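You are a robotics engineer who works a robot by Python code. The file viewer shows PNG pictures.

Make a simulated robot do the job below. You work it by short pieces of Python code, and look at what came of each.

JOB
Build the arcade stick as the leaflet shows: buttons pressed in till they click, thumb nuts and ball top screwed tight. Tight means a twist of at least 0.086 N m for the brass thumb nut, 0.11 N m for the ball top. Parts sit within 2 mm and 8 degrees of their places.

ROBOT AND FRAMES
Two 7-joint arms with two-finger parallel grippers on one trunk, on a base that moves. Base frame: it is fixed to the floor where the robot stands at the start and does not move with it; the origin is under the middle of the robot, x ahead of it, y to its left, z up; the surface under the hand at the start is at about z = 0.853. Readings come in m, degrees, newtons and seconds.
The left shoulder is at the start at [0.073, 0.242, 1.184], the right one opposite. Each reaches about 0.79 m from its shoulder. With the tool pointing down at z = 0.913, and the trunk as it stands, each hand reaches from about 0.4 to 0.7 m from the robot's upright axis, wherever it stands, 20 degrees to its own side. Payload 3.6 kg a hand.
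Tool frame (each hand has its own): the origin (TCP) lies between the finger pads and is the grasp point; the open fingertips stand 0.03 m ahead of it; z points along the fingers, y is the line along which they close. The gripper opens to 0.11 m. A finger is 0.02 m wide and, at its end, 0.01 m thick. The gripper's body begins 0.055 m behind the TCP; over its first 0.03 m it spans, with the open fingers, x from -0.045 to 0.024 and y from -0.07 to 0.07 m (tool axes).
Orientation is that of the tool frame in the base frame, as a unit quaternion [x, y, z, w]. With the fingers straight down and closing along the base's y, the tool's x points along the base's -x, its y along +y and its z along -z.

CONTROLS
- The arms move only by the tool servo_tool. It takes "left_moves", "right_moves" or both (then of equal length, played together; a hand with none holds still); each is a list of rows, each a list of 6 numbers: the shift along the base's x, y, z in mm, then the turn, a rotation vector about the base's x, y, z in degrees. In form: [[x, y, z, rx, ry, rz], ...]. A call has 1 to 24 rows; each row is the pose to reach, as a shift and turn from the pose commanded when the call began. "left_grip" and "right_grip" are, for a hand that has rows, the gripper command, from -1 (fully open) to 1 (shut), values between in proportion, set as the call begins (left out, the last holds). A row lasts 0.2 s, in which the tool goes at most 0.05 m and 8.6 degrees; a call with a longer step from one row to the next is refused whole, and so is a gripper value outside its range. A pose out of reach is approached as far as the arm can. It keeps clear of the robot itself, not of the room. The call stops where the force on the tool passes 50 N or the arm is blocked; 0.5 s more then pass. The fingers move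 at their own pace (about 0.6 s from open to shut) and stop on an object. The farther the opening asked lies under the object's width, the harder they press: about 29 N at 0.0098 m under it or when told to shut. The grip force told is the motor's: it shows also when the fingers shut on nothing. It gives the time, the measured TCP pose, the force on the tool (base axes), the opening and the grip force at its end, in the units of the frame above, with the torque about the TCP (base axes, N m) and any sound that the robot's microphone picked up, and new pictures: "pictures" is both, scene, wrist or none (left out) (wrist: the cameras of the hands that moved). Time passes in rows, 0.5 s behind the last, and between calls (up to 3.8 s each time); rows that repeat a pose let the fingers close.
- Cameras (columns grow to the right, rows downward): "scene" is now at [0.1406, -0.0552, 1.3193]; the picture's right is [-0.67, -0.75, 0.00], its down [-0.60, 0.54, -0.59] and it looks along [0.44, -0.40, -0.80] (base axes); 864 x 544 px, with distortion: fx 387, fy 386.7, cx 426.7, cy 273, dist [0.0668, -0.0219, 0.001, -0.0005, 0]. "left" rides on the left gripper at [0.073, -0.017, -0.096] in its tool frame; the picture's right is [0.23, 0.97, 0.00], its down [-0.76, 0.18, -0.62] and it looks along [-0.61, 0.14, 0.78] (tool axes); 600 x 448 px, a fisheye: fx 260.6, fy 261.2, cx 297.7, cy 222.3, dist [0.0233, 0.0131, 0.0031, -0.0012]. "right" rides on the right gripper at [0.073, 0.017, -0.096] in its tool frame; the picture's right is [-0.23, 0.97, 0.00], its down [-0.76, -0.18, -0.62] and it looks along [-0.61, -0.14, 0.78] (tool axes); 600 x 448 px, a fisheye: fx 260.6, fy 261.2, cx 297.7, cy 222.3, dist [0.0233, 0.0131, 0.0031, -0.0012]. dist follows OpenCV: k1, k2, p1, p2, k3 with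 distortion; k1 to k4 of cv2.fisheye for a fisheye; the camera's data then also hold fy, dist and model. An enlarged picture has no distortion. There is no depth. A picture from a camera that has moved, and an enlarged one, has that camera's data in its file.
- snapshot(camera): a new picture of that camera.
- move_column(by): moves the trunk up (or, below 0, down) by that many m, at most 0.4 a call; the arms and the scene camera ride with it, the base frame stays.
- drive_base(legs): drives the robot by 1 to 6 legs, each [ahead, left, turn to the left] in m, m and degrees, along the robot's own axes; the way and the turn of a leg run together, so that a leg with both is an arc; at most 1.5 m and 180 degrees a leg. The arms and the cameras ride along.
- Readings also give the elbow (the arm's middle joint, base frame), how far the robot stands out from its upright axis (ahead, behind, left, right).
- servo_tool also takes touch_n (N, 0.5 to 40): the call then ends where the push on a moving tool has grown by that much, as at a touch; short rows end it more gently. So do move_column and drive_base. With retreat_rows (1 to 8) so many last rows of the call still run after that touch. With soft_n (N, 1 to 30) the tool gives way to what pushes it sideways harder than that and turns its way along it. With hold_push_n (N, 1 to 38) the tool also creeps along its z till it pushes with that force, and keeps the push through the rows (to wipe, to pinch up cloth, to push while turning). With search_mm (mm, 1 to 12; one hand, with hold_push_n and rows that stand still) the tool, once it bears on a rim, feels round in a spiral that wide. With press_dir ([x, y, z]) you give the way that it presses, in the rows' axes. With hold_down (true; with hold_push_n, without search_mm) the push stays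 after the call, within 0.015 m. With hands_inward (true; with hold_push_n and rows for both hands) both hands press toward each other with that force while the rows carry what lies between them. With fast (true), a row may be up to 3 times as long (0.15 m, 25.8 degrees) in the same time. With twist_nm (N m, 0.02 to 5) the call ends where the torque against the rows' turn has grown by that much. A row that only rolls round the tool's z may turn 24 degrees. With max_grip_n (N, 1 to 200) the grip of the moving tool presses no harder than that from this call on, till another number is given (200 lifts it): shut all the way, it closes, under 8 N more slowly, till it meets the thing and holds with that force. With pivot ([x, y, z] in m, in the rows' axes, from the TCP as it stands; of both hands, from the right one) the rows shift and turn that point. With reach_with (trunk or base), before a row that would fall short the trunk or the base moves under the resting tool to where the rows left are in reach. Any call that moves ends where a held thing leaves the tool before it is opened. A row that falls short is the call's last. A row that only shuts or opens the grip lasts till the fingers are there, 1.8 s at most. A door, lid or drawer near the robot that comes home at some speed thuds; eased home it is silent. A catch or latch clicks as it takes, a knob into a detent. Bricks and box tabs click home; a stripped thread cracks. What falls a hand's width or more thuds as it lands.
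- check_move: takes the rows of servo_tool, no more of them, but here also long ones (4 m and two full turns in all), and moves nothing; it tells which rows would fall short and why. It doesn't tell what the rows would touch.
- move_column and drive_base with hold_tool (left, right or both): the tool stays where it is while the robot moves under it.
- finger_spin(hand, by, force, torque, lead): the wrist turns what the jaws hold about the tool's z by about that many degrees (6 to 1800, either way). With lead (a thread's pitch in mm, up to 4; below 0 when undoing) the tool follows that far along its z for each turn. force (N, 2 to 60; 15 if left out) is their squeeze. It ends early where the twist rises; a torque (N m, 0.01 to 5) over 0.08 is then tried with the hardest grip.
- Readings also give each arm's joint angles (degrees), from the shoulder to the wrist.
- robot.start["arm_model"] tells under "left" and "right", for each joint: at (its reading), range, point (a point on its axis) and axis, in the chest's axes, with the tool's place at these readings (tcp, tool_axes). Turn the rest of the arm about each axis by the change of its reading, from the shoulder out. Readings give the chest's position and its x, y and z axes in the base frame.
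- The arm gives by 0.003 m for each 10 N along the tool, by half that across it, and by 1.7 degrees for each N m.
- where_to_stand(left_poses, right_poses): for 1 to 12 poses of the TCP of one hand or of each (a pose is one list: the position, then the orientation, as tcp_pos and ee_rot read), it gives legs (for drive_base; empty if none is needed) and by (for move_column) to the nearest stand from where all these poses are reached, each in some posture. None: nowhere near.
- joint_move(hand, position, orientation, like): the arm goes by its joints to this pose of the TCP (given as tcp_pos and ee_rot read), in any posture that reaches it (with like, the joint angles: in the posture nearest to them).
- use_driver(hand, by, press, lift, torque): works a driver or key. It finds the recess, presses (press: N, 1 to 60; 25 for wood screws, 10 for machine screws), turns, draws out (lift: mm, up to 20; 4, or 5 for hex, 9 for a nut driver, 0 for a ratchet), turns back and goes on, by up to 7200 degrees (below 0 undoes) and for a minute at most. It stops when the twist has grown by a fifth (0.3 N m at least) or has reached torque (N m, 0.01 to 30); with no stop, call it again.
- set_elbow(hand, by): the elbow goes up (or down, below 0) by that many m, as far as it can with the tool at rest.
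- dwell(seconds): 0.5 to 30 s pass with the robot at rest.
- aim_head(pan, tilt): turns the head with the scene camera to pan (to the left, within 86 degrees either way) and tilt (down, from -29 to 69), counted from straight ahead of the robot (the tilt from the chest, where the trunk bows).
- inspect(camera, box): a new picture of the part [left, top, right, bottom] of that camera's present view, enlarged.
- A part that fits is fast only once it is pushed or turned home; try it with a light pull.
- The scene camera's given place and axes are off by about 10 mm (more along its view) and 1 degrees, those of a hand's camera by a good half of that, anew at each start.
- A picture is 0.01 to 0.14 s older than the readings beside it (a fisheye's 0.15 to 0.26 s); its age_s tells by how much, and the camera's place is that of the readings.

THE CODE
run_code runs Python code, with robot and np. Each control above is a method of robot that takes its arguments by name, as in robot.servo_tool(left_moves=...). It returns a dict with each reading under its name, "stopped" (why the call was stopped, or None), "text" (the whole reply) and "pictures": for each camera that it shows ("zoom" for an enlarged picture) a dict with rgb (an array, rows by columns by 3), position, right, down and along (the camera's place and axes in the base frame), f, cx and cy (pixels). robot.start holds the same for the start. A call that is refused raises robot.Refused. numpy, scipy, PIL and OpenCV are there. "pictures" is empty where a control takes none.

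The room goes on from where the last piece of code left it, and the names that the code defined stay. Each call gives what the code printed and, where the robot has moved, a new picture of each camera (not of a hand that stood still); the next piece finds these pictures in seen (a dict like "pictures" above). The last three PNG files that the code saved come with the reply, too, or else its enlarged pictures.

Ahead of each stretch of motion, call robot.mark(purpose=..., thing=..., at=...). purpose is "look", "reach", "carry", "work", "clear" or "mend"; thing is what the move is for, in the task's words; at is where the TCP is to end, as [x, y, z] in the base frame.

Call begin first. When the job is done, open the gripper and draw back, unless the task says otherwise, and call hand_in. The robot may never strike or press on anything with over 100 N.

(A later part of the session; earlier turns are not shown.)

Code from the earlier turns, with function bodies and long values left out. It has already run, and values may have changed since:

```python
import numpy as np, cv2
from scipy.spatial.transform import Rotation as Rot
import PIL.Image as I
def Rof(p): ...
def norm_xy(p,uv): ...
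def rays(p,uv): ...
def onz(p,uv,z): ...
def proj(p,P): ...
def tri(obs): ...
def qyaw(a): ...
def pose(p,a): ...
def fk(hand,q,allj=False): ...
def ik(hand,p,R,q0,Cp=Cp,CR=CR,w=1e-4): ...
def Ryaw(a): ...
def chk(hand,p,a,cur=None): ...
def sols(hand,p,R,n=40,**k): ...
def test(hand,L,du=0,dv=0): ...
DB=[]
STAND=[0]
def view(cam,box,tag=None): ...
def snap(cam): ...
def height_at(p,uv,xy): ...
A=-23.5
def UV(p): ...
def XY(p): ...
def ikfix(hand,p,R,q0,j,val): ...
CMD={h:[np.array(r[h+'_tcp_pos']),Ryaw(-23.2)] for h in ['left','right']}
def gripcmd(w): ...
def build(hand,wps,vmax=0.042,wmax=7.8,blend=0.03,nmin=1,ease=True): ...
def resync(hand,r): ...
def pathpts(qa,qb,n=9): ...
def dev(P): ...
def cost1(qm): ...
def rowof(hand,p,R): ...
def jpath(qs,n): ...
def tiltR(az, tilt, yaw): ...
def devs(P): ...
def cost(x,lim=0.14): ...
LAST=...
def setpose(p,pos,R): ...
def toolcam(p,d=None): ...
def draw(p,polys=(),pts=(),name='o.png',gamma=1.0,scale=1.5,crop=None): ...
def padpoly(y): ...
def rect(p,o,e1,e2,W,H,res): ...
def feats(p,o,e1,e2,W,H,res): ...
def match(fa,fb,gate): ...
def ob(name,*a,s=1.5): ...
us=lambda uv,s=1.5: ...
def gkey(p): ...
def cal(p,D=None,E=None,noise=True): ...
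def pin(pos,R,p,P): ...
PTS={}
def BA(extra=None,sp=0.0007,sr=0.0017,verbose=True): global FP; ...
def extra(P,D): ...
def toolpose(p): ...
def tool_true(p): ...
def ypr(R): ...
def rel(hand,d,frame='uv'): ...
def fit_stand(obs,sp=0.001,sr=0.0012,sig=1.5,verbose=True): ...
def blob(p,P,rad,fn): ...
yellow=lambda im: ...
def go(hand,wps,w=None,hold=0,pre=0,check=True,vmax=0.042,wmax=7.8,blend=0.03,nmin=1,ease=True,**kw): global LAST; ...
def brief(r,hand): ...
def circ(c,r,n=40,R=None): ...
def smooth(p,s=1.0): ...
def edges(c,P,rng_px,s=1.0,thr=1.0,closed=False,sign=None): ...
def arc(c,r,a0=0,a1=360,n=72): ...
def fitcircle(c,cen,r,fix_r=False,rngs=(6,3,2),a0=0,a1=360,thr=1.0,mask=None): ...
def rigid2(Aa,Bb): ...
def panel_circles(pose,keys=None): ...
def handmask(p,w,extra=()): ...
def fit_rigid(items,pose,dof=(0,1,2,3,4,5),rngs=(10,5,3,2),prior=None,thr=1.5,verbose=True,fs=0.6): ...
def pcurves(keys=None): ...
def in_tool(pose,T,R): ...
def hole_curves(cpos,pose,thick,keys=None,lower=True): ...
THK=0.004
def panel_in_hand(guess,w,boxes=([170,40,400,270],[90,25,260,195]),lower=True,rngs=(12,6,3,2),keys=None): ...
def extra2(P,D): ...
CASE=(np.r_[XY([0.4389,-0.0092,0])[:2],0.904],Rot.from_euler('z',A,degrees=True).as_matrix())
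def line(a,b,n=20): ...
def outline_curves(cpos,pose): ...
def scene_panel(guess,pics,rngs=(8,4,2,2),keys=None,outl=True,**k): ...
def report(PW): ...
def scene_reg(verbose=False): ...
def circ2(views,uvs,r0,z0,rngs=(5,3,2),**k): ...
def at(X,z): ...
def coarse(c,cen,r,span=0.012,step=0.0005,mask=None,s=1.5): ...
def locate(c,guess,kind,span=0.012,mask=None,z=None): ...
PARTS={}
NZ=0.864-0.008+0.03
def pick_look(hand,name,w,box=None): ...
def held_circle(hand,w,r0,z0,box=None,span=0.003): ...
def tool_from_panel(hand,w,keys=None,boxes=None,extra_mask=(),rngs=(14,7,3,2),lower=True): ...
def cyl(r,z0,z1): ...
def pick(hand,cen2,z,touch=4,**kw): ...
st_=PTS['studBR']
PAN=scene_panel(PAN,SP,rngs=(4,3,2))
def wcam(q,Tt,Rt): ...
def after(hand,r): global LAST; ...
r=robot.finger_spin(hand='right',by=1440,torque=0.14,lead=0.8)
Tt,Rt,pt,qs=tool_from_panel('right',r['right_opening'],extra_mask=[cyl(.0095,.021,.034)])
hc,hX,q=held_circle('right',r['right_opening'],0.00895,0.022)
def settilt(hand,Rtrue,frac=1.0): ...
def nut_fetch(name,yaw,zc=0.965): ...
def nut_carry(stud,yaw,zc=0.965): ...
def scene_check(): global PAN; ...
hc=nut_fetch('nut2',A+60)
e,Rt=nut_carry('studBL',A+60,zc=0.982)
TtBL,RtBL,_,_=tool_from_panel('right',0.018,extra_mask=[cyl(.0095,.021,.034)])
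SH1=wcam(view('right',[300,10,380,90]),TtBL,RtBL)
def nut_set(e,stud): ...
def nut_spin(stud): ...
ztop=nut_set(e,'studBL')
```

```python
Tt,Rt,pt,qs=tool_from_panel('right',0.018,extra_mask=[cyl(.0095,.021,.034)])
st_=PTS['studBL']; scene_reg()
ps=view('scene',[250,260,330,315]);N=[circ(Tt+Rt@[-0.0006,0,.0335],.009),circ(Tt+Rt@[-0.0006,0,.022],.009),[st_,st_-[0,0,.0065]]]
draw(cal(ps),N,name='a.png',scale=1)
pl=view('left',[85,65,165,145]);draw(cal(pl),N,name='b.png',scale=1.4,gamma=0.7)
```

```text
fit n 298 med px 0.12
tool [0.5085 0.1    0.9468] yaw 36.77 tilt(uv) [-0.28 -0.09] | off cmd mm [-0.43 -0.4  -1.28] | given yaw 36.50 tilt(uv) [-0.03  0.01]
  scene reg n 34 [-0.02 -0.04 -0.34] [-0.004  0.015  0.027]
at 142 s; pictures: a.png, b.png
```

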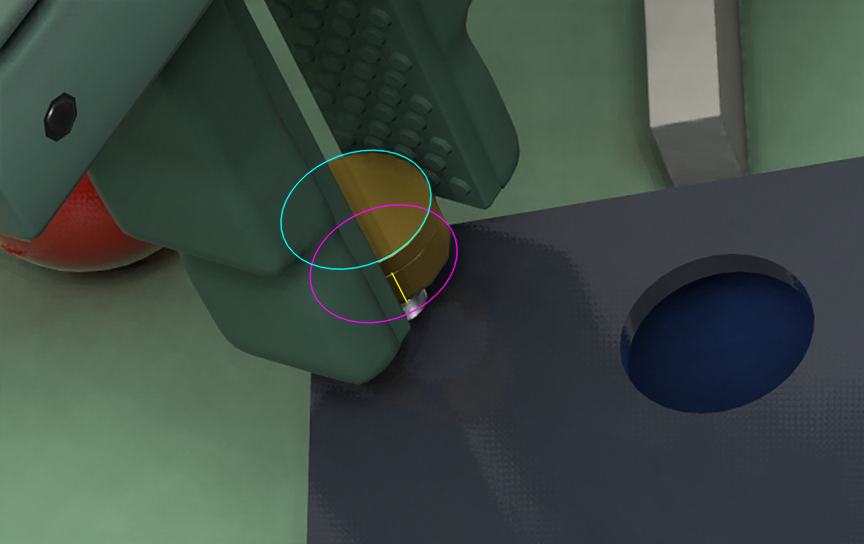

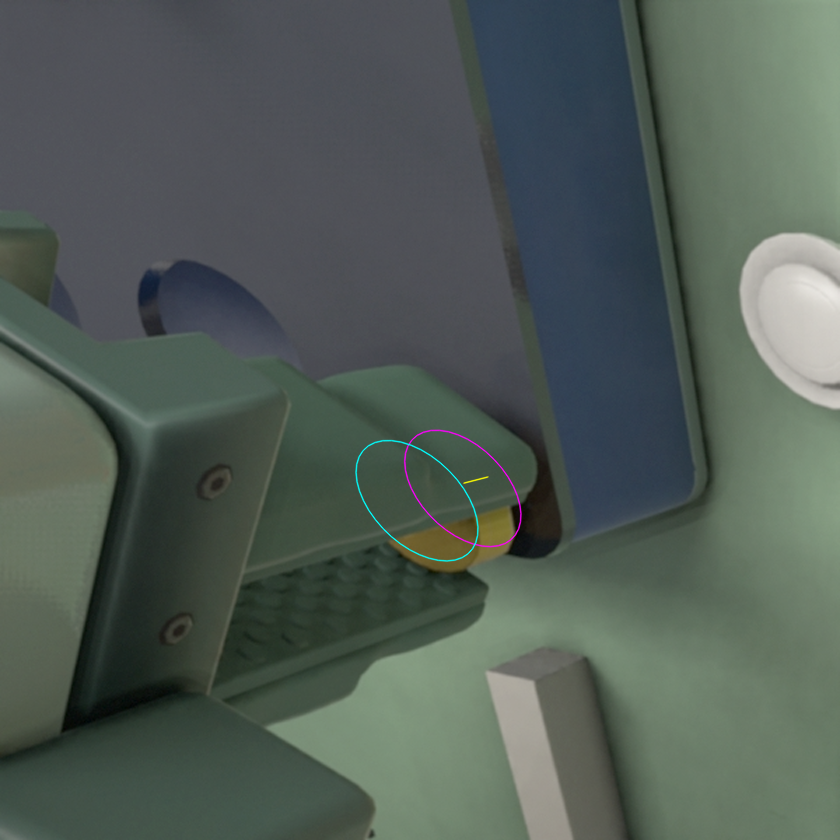

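```python
nb=Tt+Rt@[-0.0006,0.0001,.0335]; e=XY([0.5079,0.1001,0.912])-nb; print(UV(e)*1000)
tp=CMD['right'][0]+[e[0],e[1],0]
r=go('right',[(tp,None),(tp+[0,0,-0.010],None)],vmax=0.0012,blend=0.0002,touch_n=4)
Tt,Rt,pt,qs=tool_from_panel('right',0.018,extra_mask=[cyl(.0095,.021,.034)])
hc,hX,q=held_circle('right',r['right_opening'],0.00895,0.022)
ztop=(Tt+Rt@hc)[2]; print('nut top z',ztop,'axis off',UV(Tt+Rt@[0,0,0.027]-PTS['studBL'])[:2]*1000)
```

```text
[-0.6124 -0.4076 -1.3232]
t 143.7 | tcp uv [0.5071 0.0995 0.9449] cmd [0.5083 0.1    0.9449] F [-3.1, -0.4, -0.8] M [0.0, 0.1, -0.04] open 0.0171 gf 28.8 q [97.4, -7.2, -98.4, 69.2, 122.1, -98.5, 46.8]
     ["stopped in row 6 (right hand): the force on the tool changed by as much as was asked; the commanded pose now lies on the row's line, as far along as the tool got"]
  fit n 282 med px 0.10
tool [0.5074 0.0995 0.9423] yaw 36.80 tilt(uv) [-0.32 -0.16] | off cmd mm [-0.91 -0.44 -2.63] | given yaw 36.43 tilt(uv) [-0.14 -0.13]
held: at given z [-0.45  0.13 22.  ] dia 17.88 by size [-0.52  0.11 22.11] err 0.02 n 27
nut top z 0.9202714907668892 axis off [-0.6885 -0.3791]
at 144 s; pictures: scene, right, 418_zoom.png, 419_zoom.png, 420_zoom.png
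```

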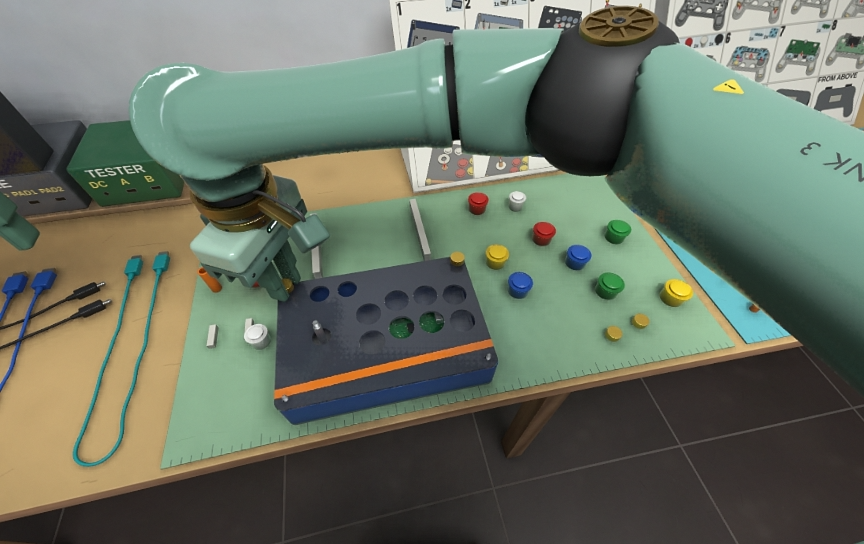

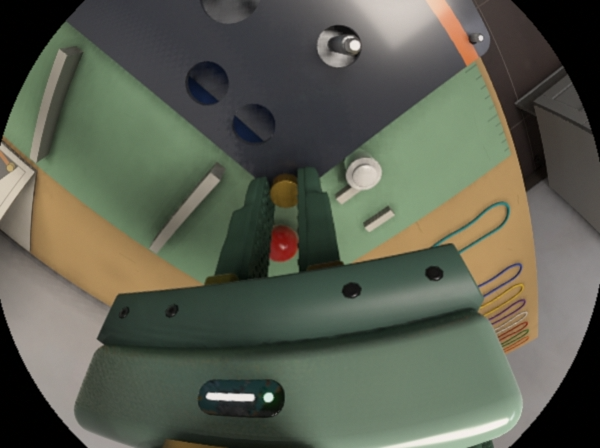

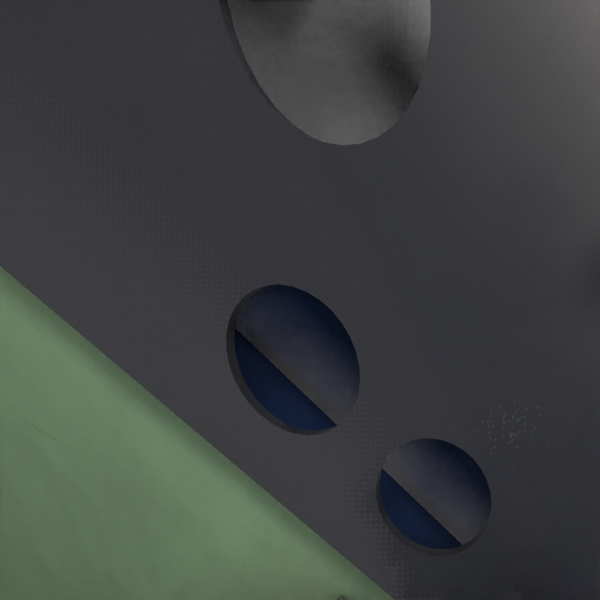

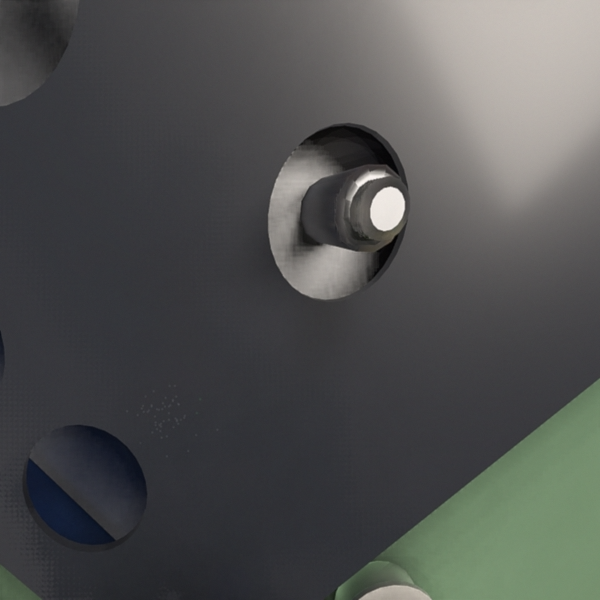

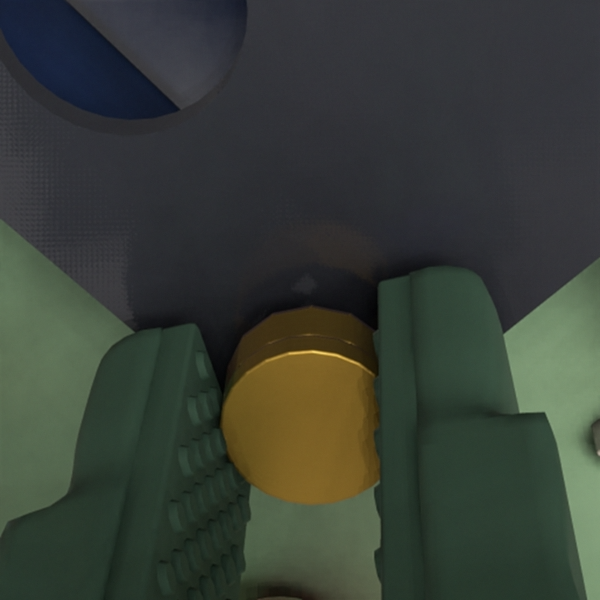

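```python
r=nut_spin('studBL')
P_,SP=scene_check()
```

```text
t 213.1 | tcp uv [0.508  0.1003 0.9415] cmd [0.5083 0.1    0.9415] F [-1.3, 1.2, 0.4] M [-0.03, -0.03, -0.01] open 0.0278 gf 0.0 q [92.7, -6.9, -92.2, 69.5, 117.4, -104.9, 63.6]
     ['left_mean force: [0.07, -0.02, 0.14]', 'right_mean force: [-0.04, -0.05, -0.02]', 'fingers rolled: 1086.0', 'strokes: 9', 'stopped: the twist at the wrist rose to the torque asked for']
yaw 22.955668125167936
  fit n 207 med px 0.10
tool [0.5077 0.1001 0.94  ] yaw 23.36 tilt(uv) [ 0.54 -0.29] | off cmd mm [-0.61  0.09 -1.47] | given yaw 23.01 tilt(uv) [ 0.66 -0.32]
held: at given z [ 0.41  0.47 22.  ] dia 17.82 by size [ 0.07  0.36 22.55] err 0.03 n 71
nut top [0.5076 0.1002 0.9175] [0.5077 0.1002 0.9173]
  scene reg n 34 [-0.1  -0.06 -0.3 ] [0.005 0.017 0.026]
  fit n 1188 med px 0.10
panel [ 0.4391 -0.0084  0.9055] rot [ 0.   -0.02 -0.07]
at 213 s; pictures: scene, right, a.png
```

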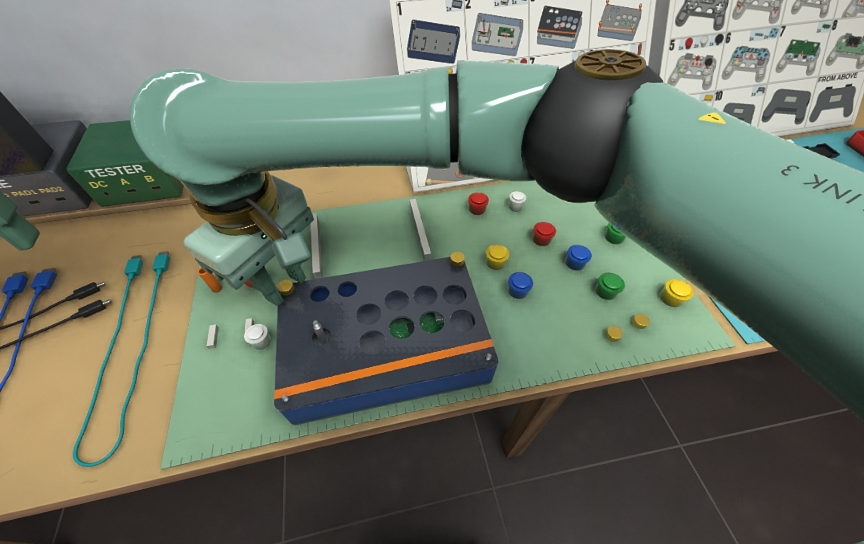

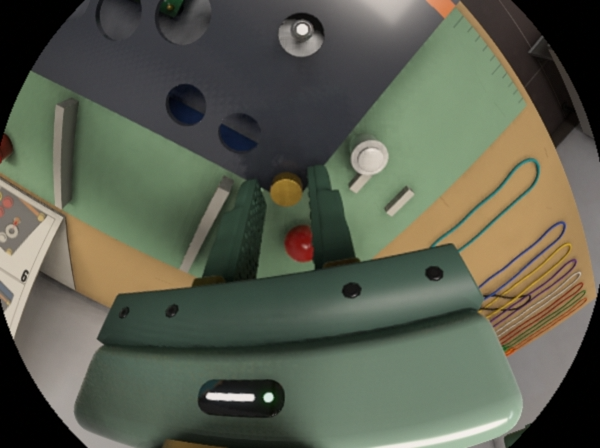

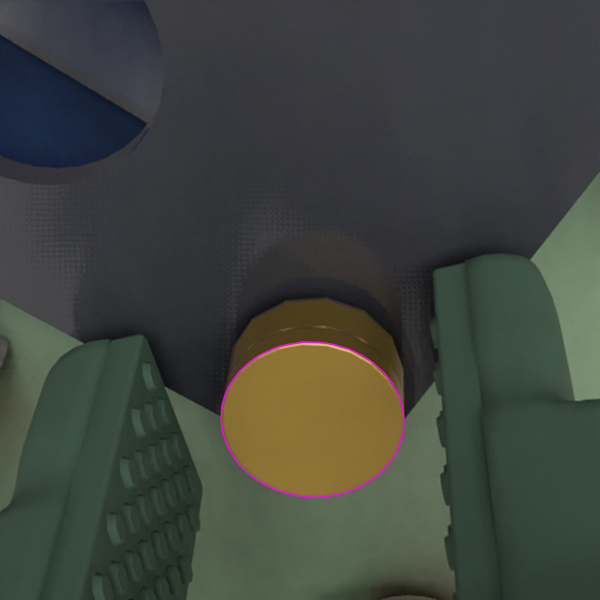

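```python
PAN=P_
def tool_from_panel(hand,w,keys=None,boxes=None,extra_mask=(),rngs=(14,7,3,2),lower=True,outl=True,more=None):
    q0=snap(hand); R=tool_true(q0)[1]; T=CMD[hand][0]; g=in_tool(PAN,T,R); cpos=toolcam(q0)['position']
    curves=hole_curves(cpos,g,THK,keys,lower)+(outline_curves(cpos,g) if outl else [])+(more(cpos,g) if more else [])
    if boxes is None:
        P=np.concatenate(curves)@g[1].T+g[0]; P=P[((P-cpos)@Rof(toolcam(q0)))[:,2]>0.03]
        uv=proj(toolcam(q0),P); boxes=[]
        for b in ([90,0,240,140],[225,0,375,140],[360,0,510,140],[80,125,235,275],[215,125,375,275],[360,115,515,255]):
            if ((uv[:,0]>b[0])&(uv[:,0]<b[2])&(uv[:,1]>b[1])&(uv[:,1]<b[3])).sum()>=12: boxes.append(b)
    qs=[view(hand,b) for b in boxes]
    it=[(toolcam(q),handmask(q,w,extra_mask),curves) for q in qs]
    pt=fit_rigid(it,g,rngs=rngs,prior=np.array([.003]*3+[.004]*3))
    Rt=PAN[1]@pt[1].T; Tt=PAN[0]-Rt@pt[0]
    print('tool',UV(Tt),ypr(Rt),'| off cmd mm',np.round(UV(Tt-T)*1000,2),'| given',ypr(R))
    q=view(hand,[150,20,430,270]); draw(toolcam(q),[C@pt[1].T+pt[0] for C in curves if (((C@pt[1].T+pt[0]-cpos)@Rof(toolcam(q)))[:,2]>0.02).all()],name='b.png',gamma=0.7,scale=1.3)
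    del DB[:-40]
    return Tt,Rt,pt,qs
def nut_carry(stud,yaw,zc=0.965):
    st_=PTS[stud]
    robot.mark(purpose='carry',thing='brass thumb nut',at=at(st_,0.941).tolist())
    p0=CMD['right'][0]
    r=go('right',[(at(p0,zc),None),(at(st_,zc),yaw),(at(st_,0.9485),yaw)],blend=0.02)
    assert not r['stopped']
    Tt,Rt,pt,qs=tool_from_panel('right',0.018,extra_mask=[cyl(.0095,.021,.034)])
    hc,hX,q=held_circle('right',r['right_opening'],0.00895,0.022)
    nb=Tt+Rt@[(hc[0]+hX[0])/2,0.0001,.033]; e=st_-nb; print('stud - nut',UV(e)*1000)
    return e,Rt
Tt,Rt,pt,qs=tool_from_panel('right',0.0278,extra_mask=[cyl(.0095,.021,.034)])
SH2=wcam(view('right',[262,0,342,80]),Tt,Rt); BALLR2=wcam(view('right',[262,205,342,285]),Tt,Rt)
settilt('right',Rt,1.0)
PTS['studFL']=XY([0.3696,0.1001,0.912]);PTS['studFR']=XY([0.3697,-0.1180,0.912])
hc=nut_fetch('nut4',A+80)
e,Rt=nut_carry('studFL',A+110)
```

```text
fit n 521 med px 0.15
tool [0.5078 0.0999 0.9399] yaw 23.25 tilt(uv) [ 0.59 -0.41] | off cmd mm [-0.49 -0.11 -1.57] | given yaw 23.01 tilt(uv) [ 0.66 -0.32]
t 216.4 | tcp uv [ 0.3974 -0.3371  0.9066] cmd [ 0.3982 -0.3375  0.908 ] F [-0.2, -0.7, 0.1] M [0.02, -0.04, 0.0] open 0.0309 gf 0.1 q [77.4, 78.3, -85.1, 128.0, 106.0, -95.9, -0.2]
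nut4 seen rel. to aim (uv mm) [0.37 0.28] dia 17.83 err 0.02 n 69 z by size -0.56 mm
yaw 56.71 tilt(uv) [-0.02  0.27]
t 217.7 | tcp uv [ 0.399  -0.3368  0.8857] cmd [ 0.3986 -0.3372  0.886 ] F [0.1, 0.6, 0.5] M [0.01, 0.01, 0.02] open 0.0309 gf 0.1 q [74.6, 77.1, -86.1, 126.4, 101.8, -92.5, -1.4]
t 218.4 | tcp uv [ 0.3989 -0.3368  0.8859] cmd [ 0.3986 -0.3372  0.886 ] F [0.3, 0.6, 1.1] M [0.03, -0.02, 0.0] open 0.0169 gf 28.8 q [74.6, 77.1, -86.1, 126.4, 101.8, -92.6, -1.4]
    None ['left_mean force: [0.2, 0.14, 0.1]', 'right_mean force: [-0.13, 0.0, -0.09]']
held: at given z [-0.11 -0.15 22.  ] dia 17.97 by size [ 0.17 -0.06 21.54] err 0.03 n 25
t 221.8 | tcp uv [0.3699 0.1025 0.9486] cmd [0.3696 0.1001 0.9485] F [0.2, -0.2, 0.8] M [0.02, -0.01, 0.0] open 0.0169 gf 28.9 q [88.9, -4.5, -89.9, 99.6, 117.6, -112.7, 31.0]
  fit n 469 med px 0.20
tool [0.3689 0.1007 0.9479] yaw 86.86 tilt(uv) [0.01 0.1 ] | off cmd mm [-0.66  0.57 -0.63] | given yaw 86.68 tilt(uv) [-0.1   0.16]
held: at given z [-0.14 -0.19 22.  ] dia 18.07 by size [ 0.56  0.04 20.86] err 0.02 n 25
stud - nut [ 0.6755 -0.3886 -2.8666]
at 222 s; pictures: scene, right, a.png, b.png
```

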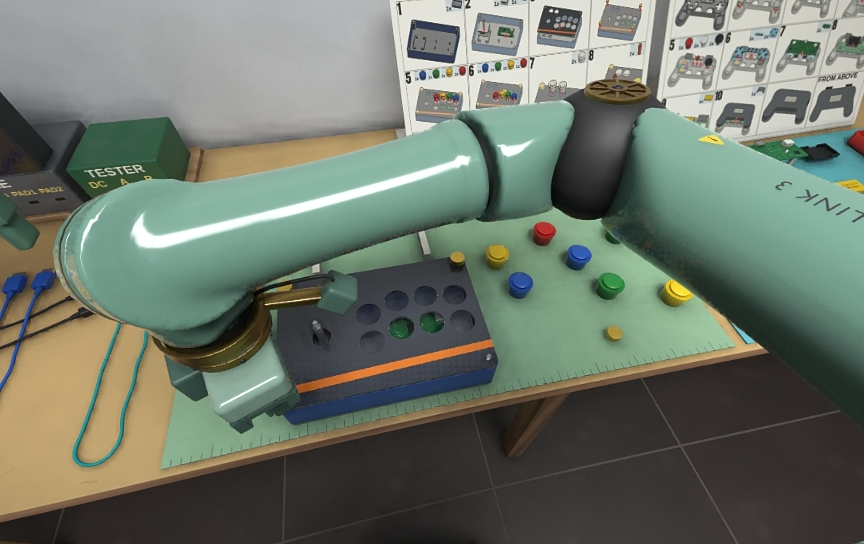

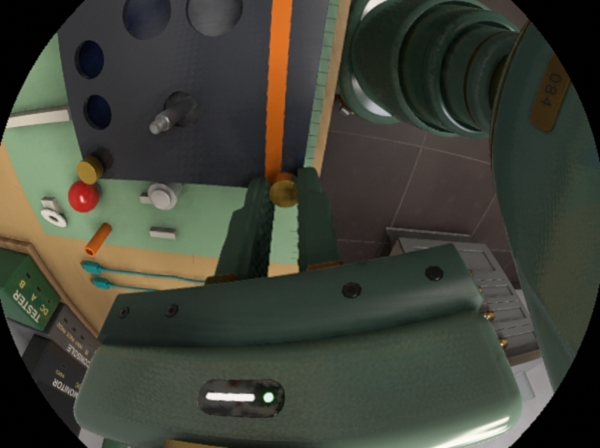

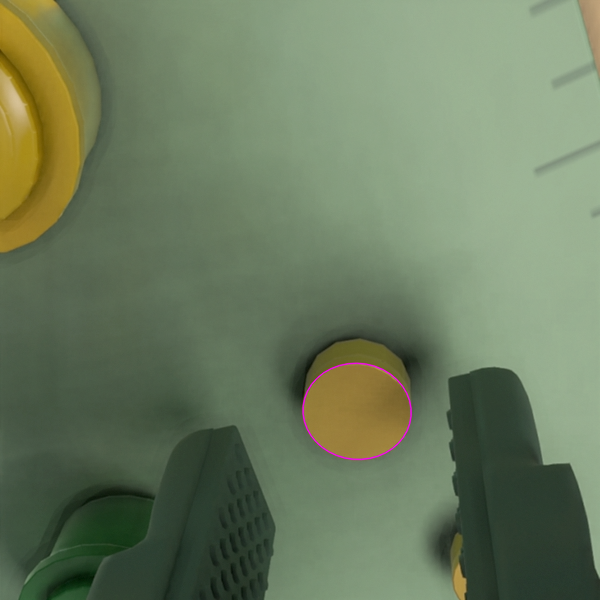

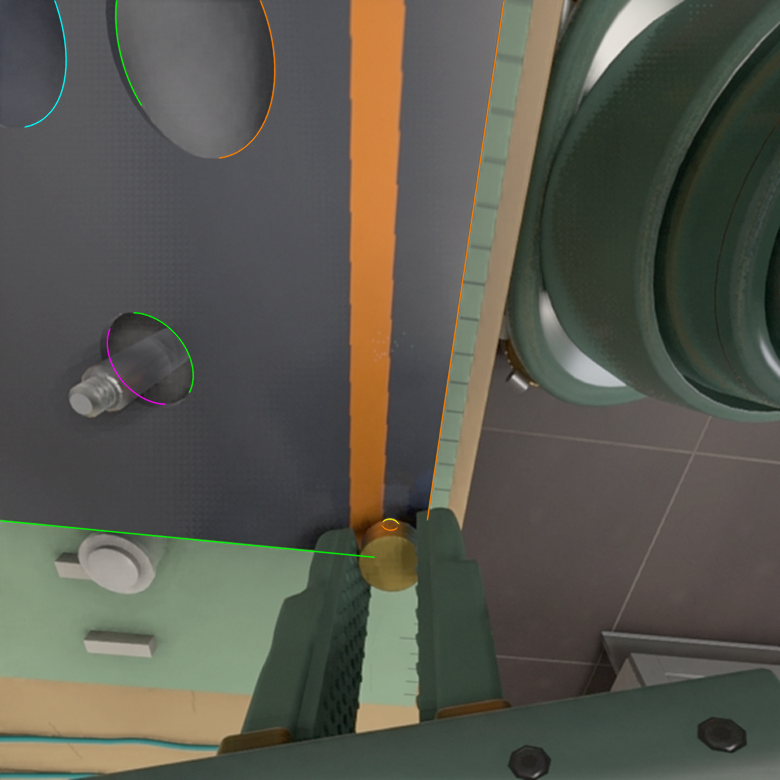

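```python
Tt,Rt,pt,qs=tool_from_panel('right',0.018,extra_mask=[cyl(.0095,.021,.034)])
SH3=wcam(view('right',[135,75,215,155]),Tt,Rt); WA3=wcam(view('right',[25,180,85,240]),Tt,Rt); SL3=wcam(view('right',[65,205,130,270]),Tt,Rt); BALL3=wcam(view('right',[55,155,120,220]),Tt,Rt)
def nut_set(e,stud):
    tp=CMD['right'][0]+[e[0],e[1],0]
    r=go('right',[(tp+[0,0,-0.0005],None),(tp+[0,0,-0.012],None)],vmax=0.0016,blend=0.0003,touch_n=4)
    Tt,Rt,pt,qs=tool_from_panel('right',0.018,extra_mask=[cyl(.0095,.021,.034)])
    hc,hX,q=held_circle('right',r['right_opening'],0.00895,0.022)
    ztop=(Tt+Rt@(hc+hX)/2)[2]; print('nut top z',ztop,'axis off',UV(Tt+Rt@[0,0,0.027]-PTS[stud])[:2]*1000)
    return ztop
ztop=nut_set(e*0.8,'studFL')
assert ztop<0.9212
r=nut_spin('studFL')
P_,SP=scene_check()
```

```text
fit n 471 med px 0.20
tool [0.3689 0.1007 0.9479] yaw 86.86 tilt(uv) [0.01 0.1 ] | off cmd mm [-0.67  0.57 -0.64] | given yaw 86.68 tilt(uv) [-0.1   0.16]
t 223.7 | tcp uv [0.37   0.1008 0.9426] cmd [0.3701 0.0998 0.9426] F [-2.5, -0.1, -0.7] M [0.04, 0.08, 0.04] open 0.0169 gf 29.6 q [88.0, -4.4, -90.4, 99.4, 116.6, -112.2, 30.5]
     ["stopped in row 7 (right hand): the force on the tool changed by as much as was asked; the commanded pose now lies on the row's line, as far along as the tool got"]
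  fit n 466 med px 0.20
tool [0.3695 0.1005 0.9406] yaw 86.78 tilt(uv) [-0.03  0.13] | off cmd mm [-0.64  0.67 -2.03] | given yaw 86.68 tilt(uv) [-0.25  0.13]
held: at given z [-0.16 -0.17 22.  ] dia 18.06 by size [ 0.51  0.04 20.92] err 0.02 n 25
nut top z 0.9191113097803018 axis off [-0.1121  0.423 ]
t 292.4 | tcp uv [0.3699 0.0992 0.9386] cmd [0.3701 0.0998 0.9386] F [0.5, 0.7, -0.4] M [0.02, -0.04, -0.02] open 0.0279 gf 0.1 q [104.6, -6.9, -104.9, 99.3, 119.3, -88.1, 35.8]
     ['left_mean force: [0.04, 0.01, 0.12]', 'right_mean force: [-0.13, 0.15, 0.13]', 'fingers rolled: 1090.0', 'strokes: 9', 'stopped: the twist at the wrist rose to the torque asked for']
yaw 71.6087006160949
  fit n 463 med px 0.13
tool [0.3698 0.0998 0.9377] yaw 71.85 tilt(uv) [ 0.19 -0.5 ] | off cmd mm [-0.39 -0.02 -0.93] | given yaw 71.84 tilt(uv) [ 0.07 -0.38]
held: at given z [-1.58 -0.17 22.  ] dia 18.22 by size [-0.21  0.27 19.83] err 0.03 n 69
nut top [0.3695 0.0998 0.9178] [0.3696 0.1001 0.9174]
  scene reg n 34 [-0.05 -0.02 -0.27] [0.001 0.014 0.024]
  fit n 1097 med px 0.10
panel [ 0.439  -0.0085  0.9054] rot [ 0.01 -0.02  0.07]
at 292 s; pictures: scene, right, b.png, a.png
```

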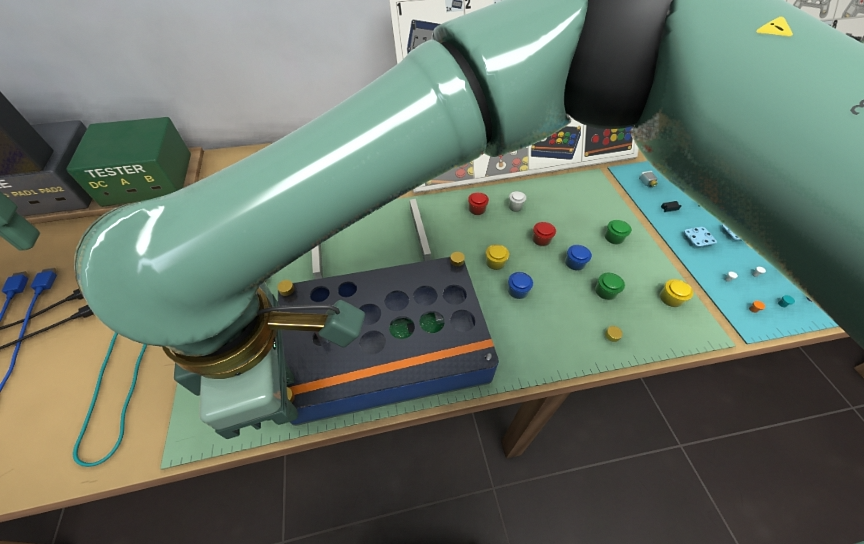

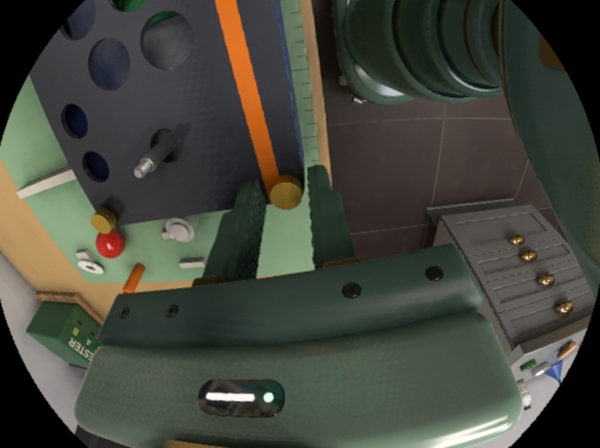

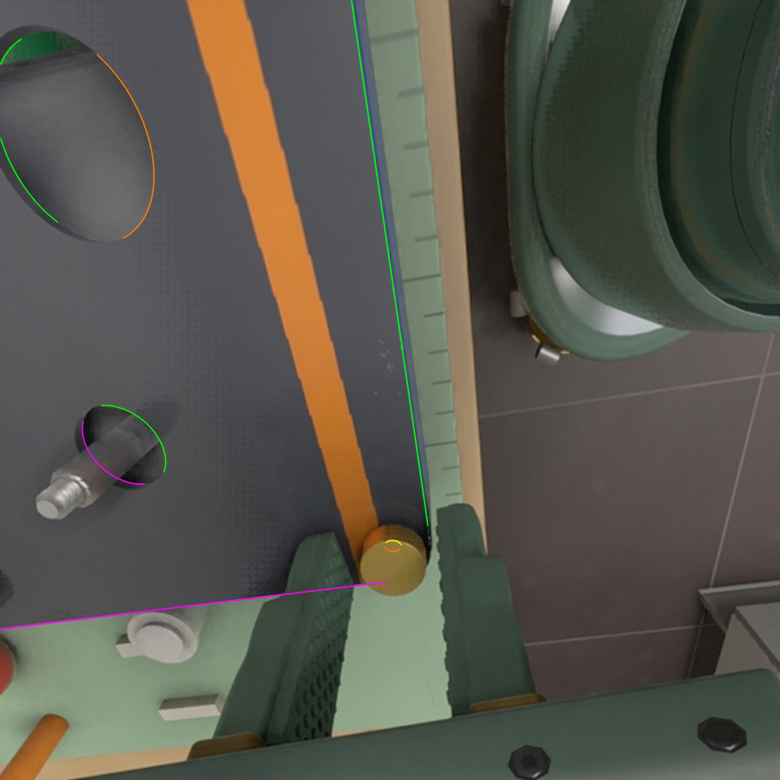

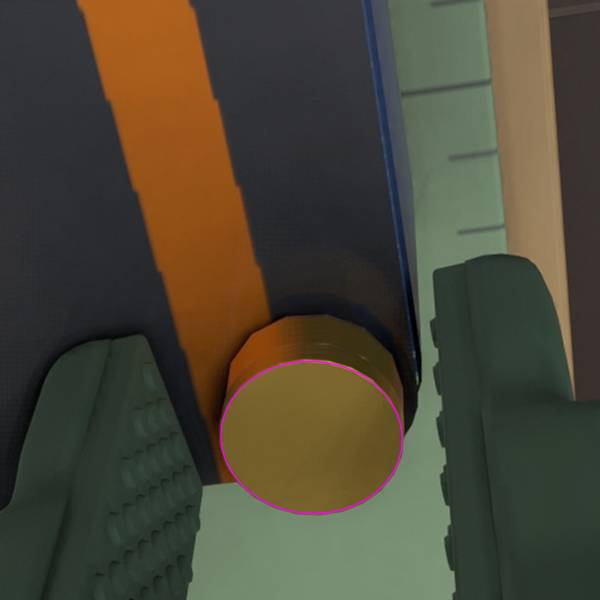

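```python
PAN=P_
Tt,Rt,pt,qs=tool_from_panel('right',0.0279,extra_mask=[cyl(.0095,.021,.034)])
SH4=wcam(view('right',[120,115,200,195]),Tt,Rt)
settilt('right',Rt,1.0)
hc=nut_fetch('nut3',A+100)
e,Rt=nut_carry('studFR',A+110)
```

```text
fit n 466 med px 0.13
tool [0.3693 0.0995 0.9377] yaw 71.99 tilt(uv) [ 0.2 -0.5] | off cmd mm [-0.86 -0.33 -0.93] | given yaw 71.84 tilt(uv) [ 0.07 -0.38]
t 295.4 | tcp uv [ 0.387  -0.2974  0.9076] cmd [ 0.3883 -0.2952  0.908 ] F [-0.4, -0.7, 0.3] M [-0.01, 0.01, -0.03] open 0.0308 gf 0.0 q [99.8, 71.9, -110.9, 132.0, 103.5, -89.5, -11.7]
nut3 seen rel. to aim (uv mm) [-0.65 -1.9 ] dia 17.09 err 0.01 n 72 z by size -6.85 mm
yaw 76.68 tilt(uv) [-0.2   0.22]
Traceback (most recent call last):
  File "code78", line 6, in <module>
    hc=nut_fetch('nut3',A+100)
  File "code71", line 15, in nut_fetch
    assert er<0.1 and abs(rr-0.00895)<0.0003 and np.linalg.norm((cen2-n1)[:2])<0.004
           ^^^^^^^^^^^^^^^^^^^^^^^^^^^^^^^^^^^^^^^^^^^^^^^^^^^^^^^^^^^^^^^^^^^^^^^^^
AssertionError
at 295 s; pictures: scene, right, b.png, a.png
```

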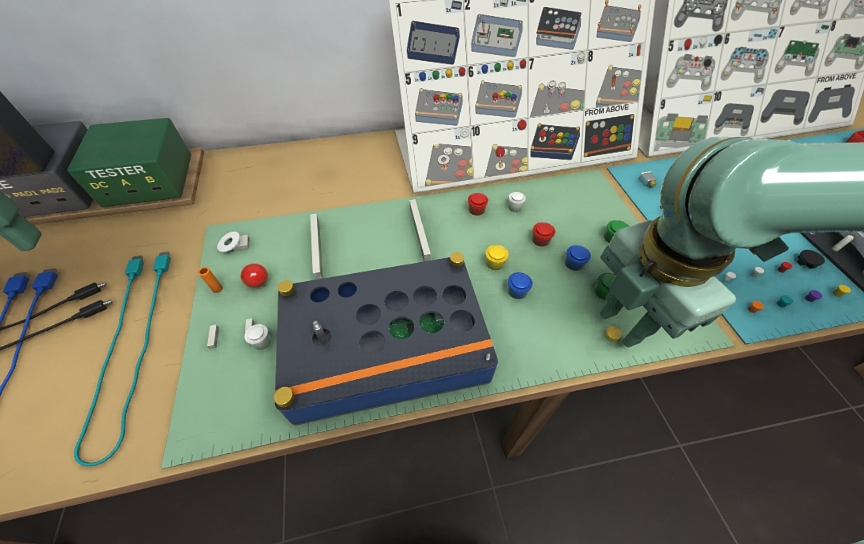

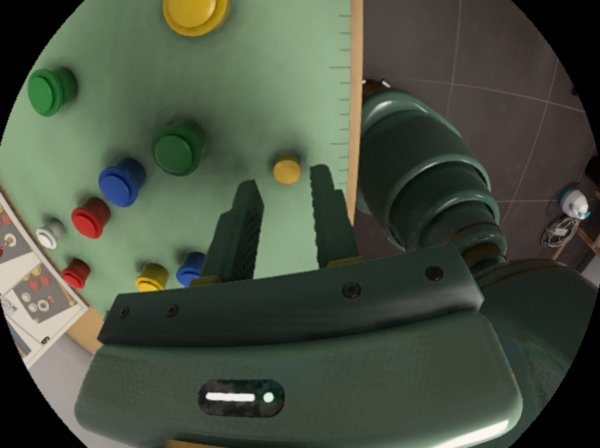

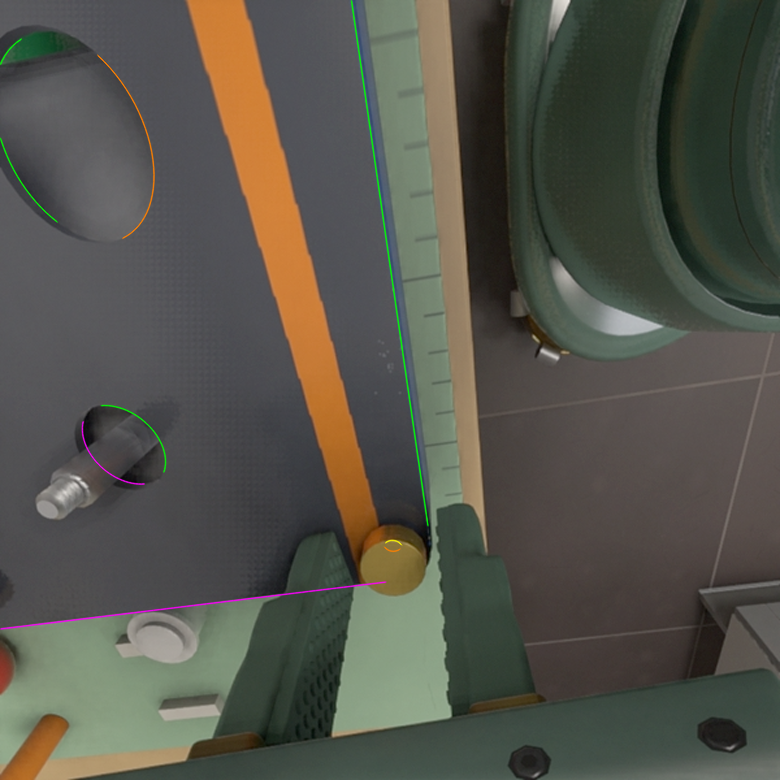

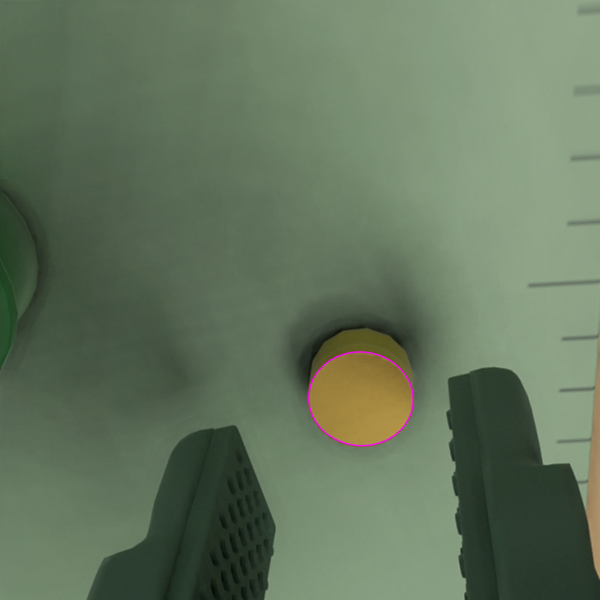

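```python
cen2,er,rr=pick_look('right','nut3',0.031); q=DB[-1]; print(q['age_s'],UV(tool_true(q)[0]))
q=view('right',[130,100,230,200]); R=tool_true(q)[1]; c=wcam(q,CMD['right'][0],R)
print(locate(c,PARTS['green2'][0],'big'),PARTS['green2'][0])
scene_reg();q=view('scene',[580,300,660,360]); print(locate(cal(q),PARTS['nut3'][0],'nut'),PARTS['nut3'][0])
I.fromarray(q['rgb']).save('b.png')
```

```text
nut3 seen rel. to aim (uv mm) [-0.65 -1.9 ] dia 17.09 err 0.01 n 72 z by size -6.85 mm
0.193 [ 0.3856 -0.2959  0.9069]
(array([ 0.2841, -0.4758,  0.875 ]), np.float64(0.016484887891504436), np.float64(0.08524734968895498), 53) [ 0.2882 -0.4753  0.875 ]
  scene reg n 34 [-0.    0.02 -0.31] [-0.003  0.014  0.023]
(array([ 0.2383, -0.4257,  0.864 ]), np.float64(0.00893689906171351), np.float64(0.02271876381095255), 70) [ 0.2384 -0.4255  0.864 ]
at 295 s; pictures: a.png, b.png
```

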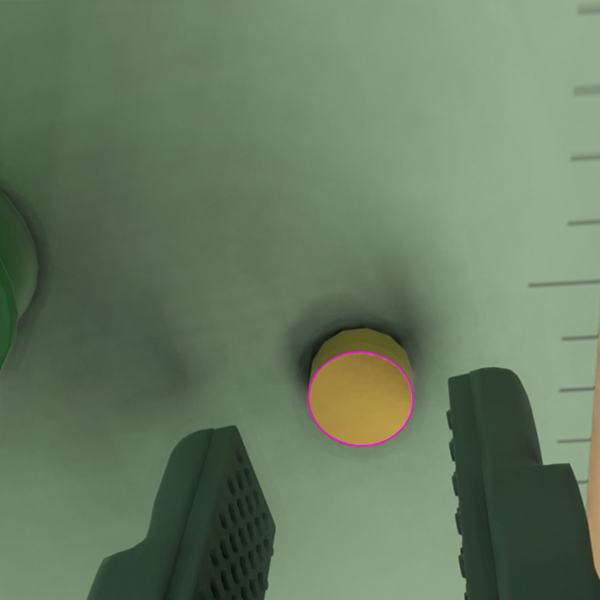

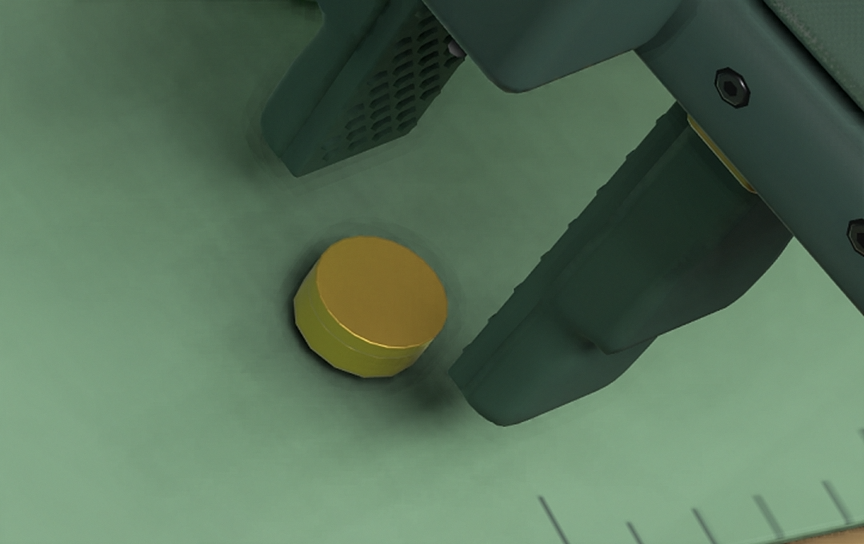

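```python
r=robot.dwell(seconds=0.5); brief(r,'right')
cen2,er,rr=pick_look('right','nut3',0.031)
assert er<0.1 and abs(rr-0.00895)<0.0002
robot.mark(purpose='reach',thing='brass thumb nut',at=at(cen2,NZ).tolist())
r=pick('right',cen2,NZ)
hc,hX,q=held_circle('right',r['right_opening'],0.00895,0.022)
e,Rt=nut_carry('studFR',A+110)
```

```text
t 295.9 | tcp uv [ 0.3871 -0.2971  0.9081] cmd [ 0.3883 -0.2952  0.908 ] F [-0.4, -0.5, 0.3] M [-0.01, 0.01, -0.03] open 0.0308 gf 0.1 q [99.8, 71.9, -110.8, 132.1, 103.5, -89.5, -11.6]
    None ['left_mean force: [-0.02, -0.06, 0.17]', 'right_mean force: [-0.16, 0.2, 0.19]']
nut3 seen rel. to aim (uv mm) [0.6  1.02] dia 17.66 err 0.01 n 72 z by size -1.97 mm
t 297.1 | tcp uv [ 0.389  -0.2942  0.887 ] cmd [ 0.3889 -0.2942  0.886 ] F [0.9, -0.4, -0.3] M [-0.02, 0.03, 0.01] open 0.0308 gf 0.0 q [96.3, 70.4, -111.5, 130.4, 98.9, -86.2, -12.2]
t 297.6 | tcp uv [ 0.3884 -0.294   0.8875] cmd [ 0.3889 -0.2942  0.886 ] F [0.2, -0.8, 0.6] M [-0.03, -0.01, -0.01] open 0.0165 gf 28.9 q [96.4, 70.5, -111.5, 130.5, 99.0, -86.3, -12.1]
    None ['left_mean force: [0.06, 0.15, -0.31]', 'right_mean force: [0.06, -0.1, -0.13]']
held: at given z [ 0.86 -0.12 22.  ] dia 17.78 by size [ 0.37 -0.28 22.81] err 0.04 n 25
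t 299.7 | tcp uv [ 0.3689 -0.1174  0.9494] cmd [ 0.3697 -0.118   0.9485] F [-0.3, -1.2, -0.4] M [0.02, 0.0, 0.02] open 0.0165 gf 29.5 q [104.9, 35.8, -107.0, 133.5, 111.7, -91.5, 15.1]
  fit n 480 med px 0.18
tool [ 0.3688 -0.1181  0.9479] yaw 86.62 tilt(uv) [ 0.2 -0.3] | off cmd mm [-0.94 -0.05 -0.63] | given yaw 86.48 tilt(uv) [0.07 0.19]
held: at given z [ 0.79 -0.02 22.  ] dia 17.97 by size [ 1.08  0.08 21.51] err 0.01 n 22
stud - nut [ 0.5959  1.134  -2.878 ]
at 300 s; pictures: scene, right, a.png, b.png
```

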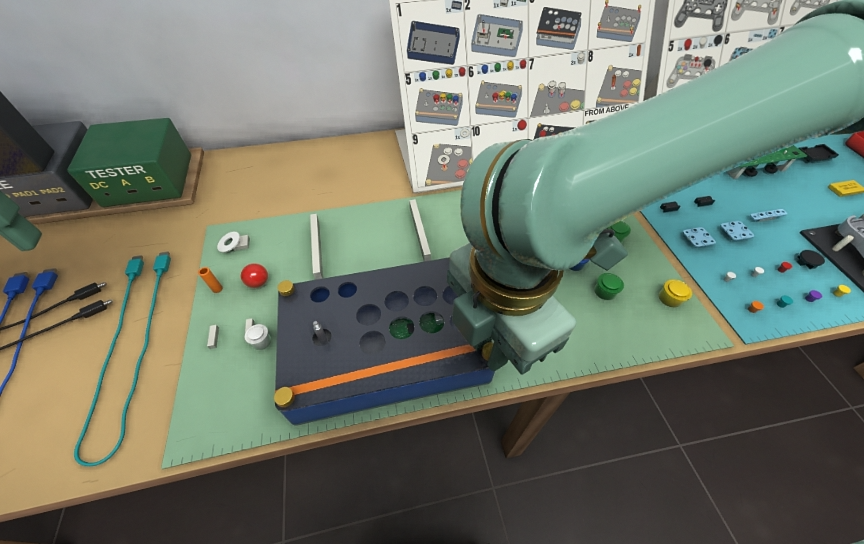

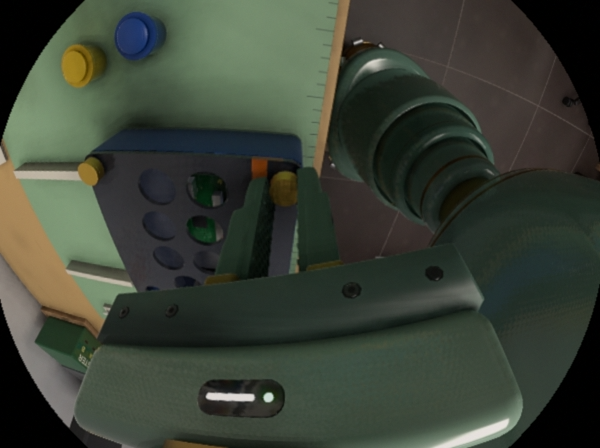

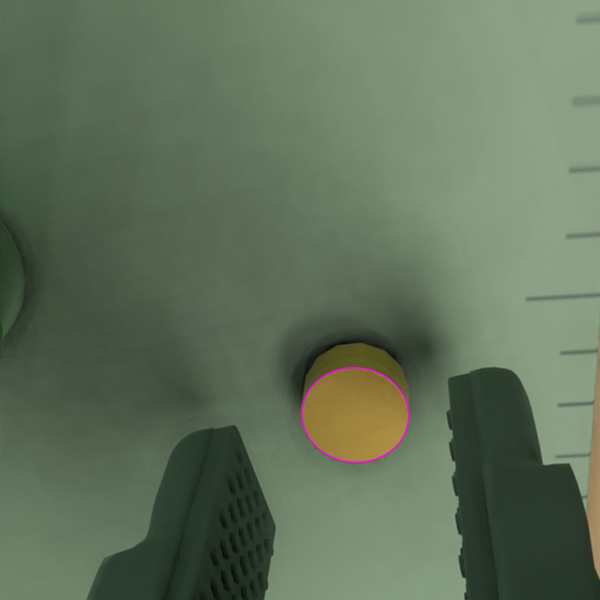

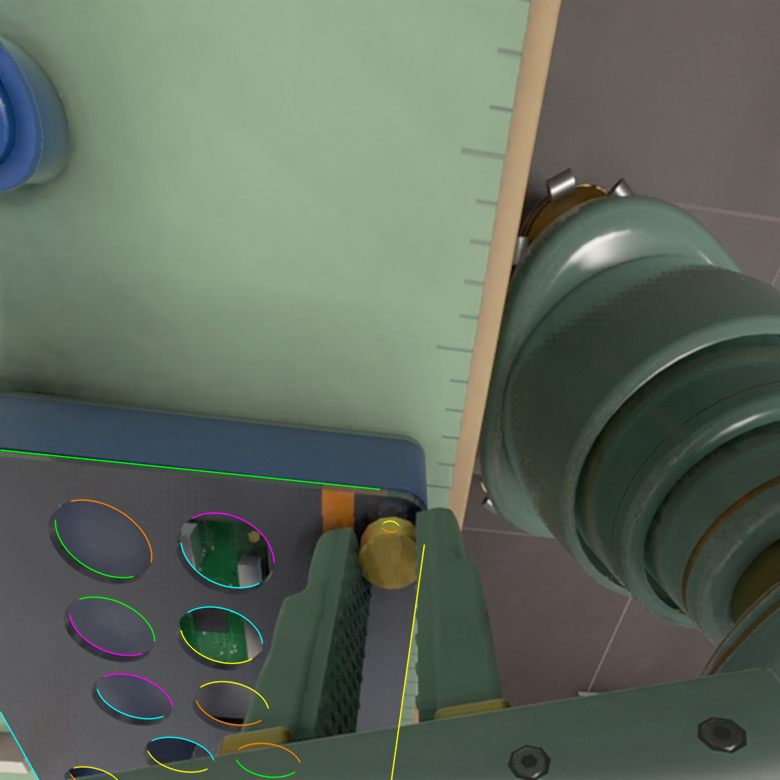

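```python
r=robot.dwell(seconds=0.5)
Tt,Rt,pt,qs=tool_from_panel('right',0.018,extra_mask=[cyl(.0095,.021,.034)])
nb=Tt+Rt@[0.0008,0.0,.0335]; e=PTS['studFR']-nb; print('stud - nut',UV(e)*1000)
ztop=nut_set(e*0.85,'studFR')
assert ztop<0.9212
r=nut_spin('studFR')
P_,SP=scene_check()
```

```text
fit n 501 med px 0.18
tool [ 0.3687 -0.1179  0.9476] yaw 86.65 tilt(uv) [0.31 0.1 ] | off cmd mm [-1.    0.12 -0.92] | given yaw 86.52 tilt(uv) [0.06 0.2 ]
stud - nut [ 0.5462  0.572  -2.0852]
t 301.9 | tcp uv [ 0.3703 -0.1168  0.9429] cmd [ 0.3702 -0.1175  0.9429] F [-1.3, 0.7, -1.1] M [0.05, 0.04, -0.02] open 0.0165 gf 28.7 q [104.0, 35.6, -107.3, 133.1, 110.6, -91.2, 14.9]
     ["stopped in row 6 (right hand): the force on the tool changed by as much as was asked; the commanded pose now lies on the row's line, as far along as the tool got"]
  fit n 451 med px 0.19
tool [ 0.3691 -0.1174  0.9414] yaw 86.60 tilt(uv) [0.2  0.07] | off cmd mm [-1.07  0.16 -1.5 ] | given yaw 86.46 tilt(uv) [-0.01  0.2 ]
held: at given z [ 0.79  0.02 22.  ] dia 17.95 by size [ 1.01  0.09 21.63] err 0.02 n 24
nut top z 0.9195827361738097 axis off [-0.5083  0.6775]
t 366.4 | tcp uv [ 0.3697 -0.1175  0.9399] cmd [ 0.3702 -0.1175  0.9399] F [-0.5, 0.7, -0.4] M [-0.02, -0.01, -0.01] open 0.0277 gf 0.0 q [131.2, 20.1, -136.2, 133.1, 107.7, -53.8, 164.0]
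    None ['left_mean force: [0.13, -0.12, -0.2]', 'right_mean force: [0.12, 0.19, -0.23]', 'fingers rolled: 1240.0', 'strokes: 8']
yaw -74.31296895345427
  fit n 695 med px 0.14
tool [ 0.3692 -0.1185  0.9381] yaw -74.07 tilt(uv) [-0.15 -0.14] | off cmd mm [-0.99 -1.02 -1.77] | given yaw -74.19 tilt(uv) [-0.02 -0.28]
held: at given z [-0.84  0.26 22.  ] dia 18.05 by size [-0.2   0.46 20.97] err 0.02 n 70
nut top [ 0.3696 -0.1184  0.9171] [ 0.3695 -0.1181  0.9177]
  scene reg n 34 [-0.07 -0.05 -0.26] [0.003 0.014 0.023]
  fit n 886 med px 0.11
panel [ 0.439  -0.0086  0.9054] rot [ 0.01 -0.01  0.1 ]
at 366 s; pictures: scene, right, b.png, a.png
```

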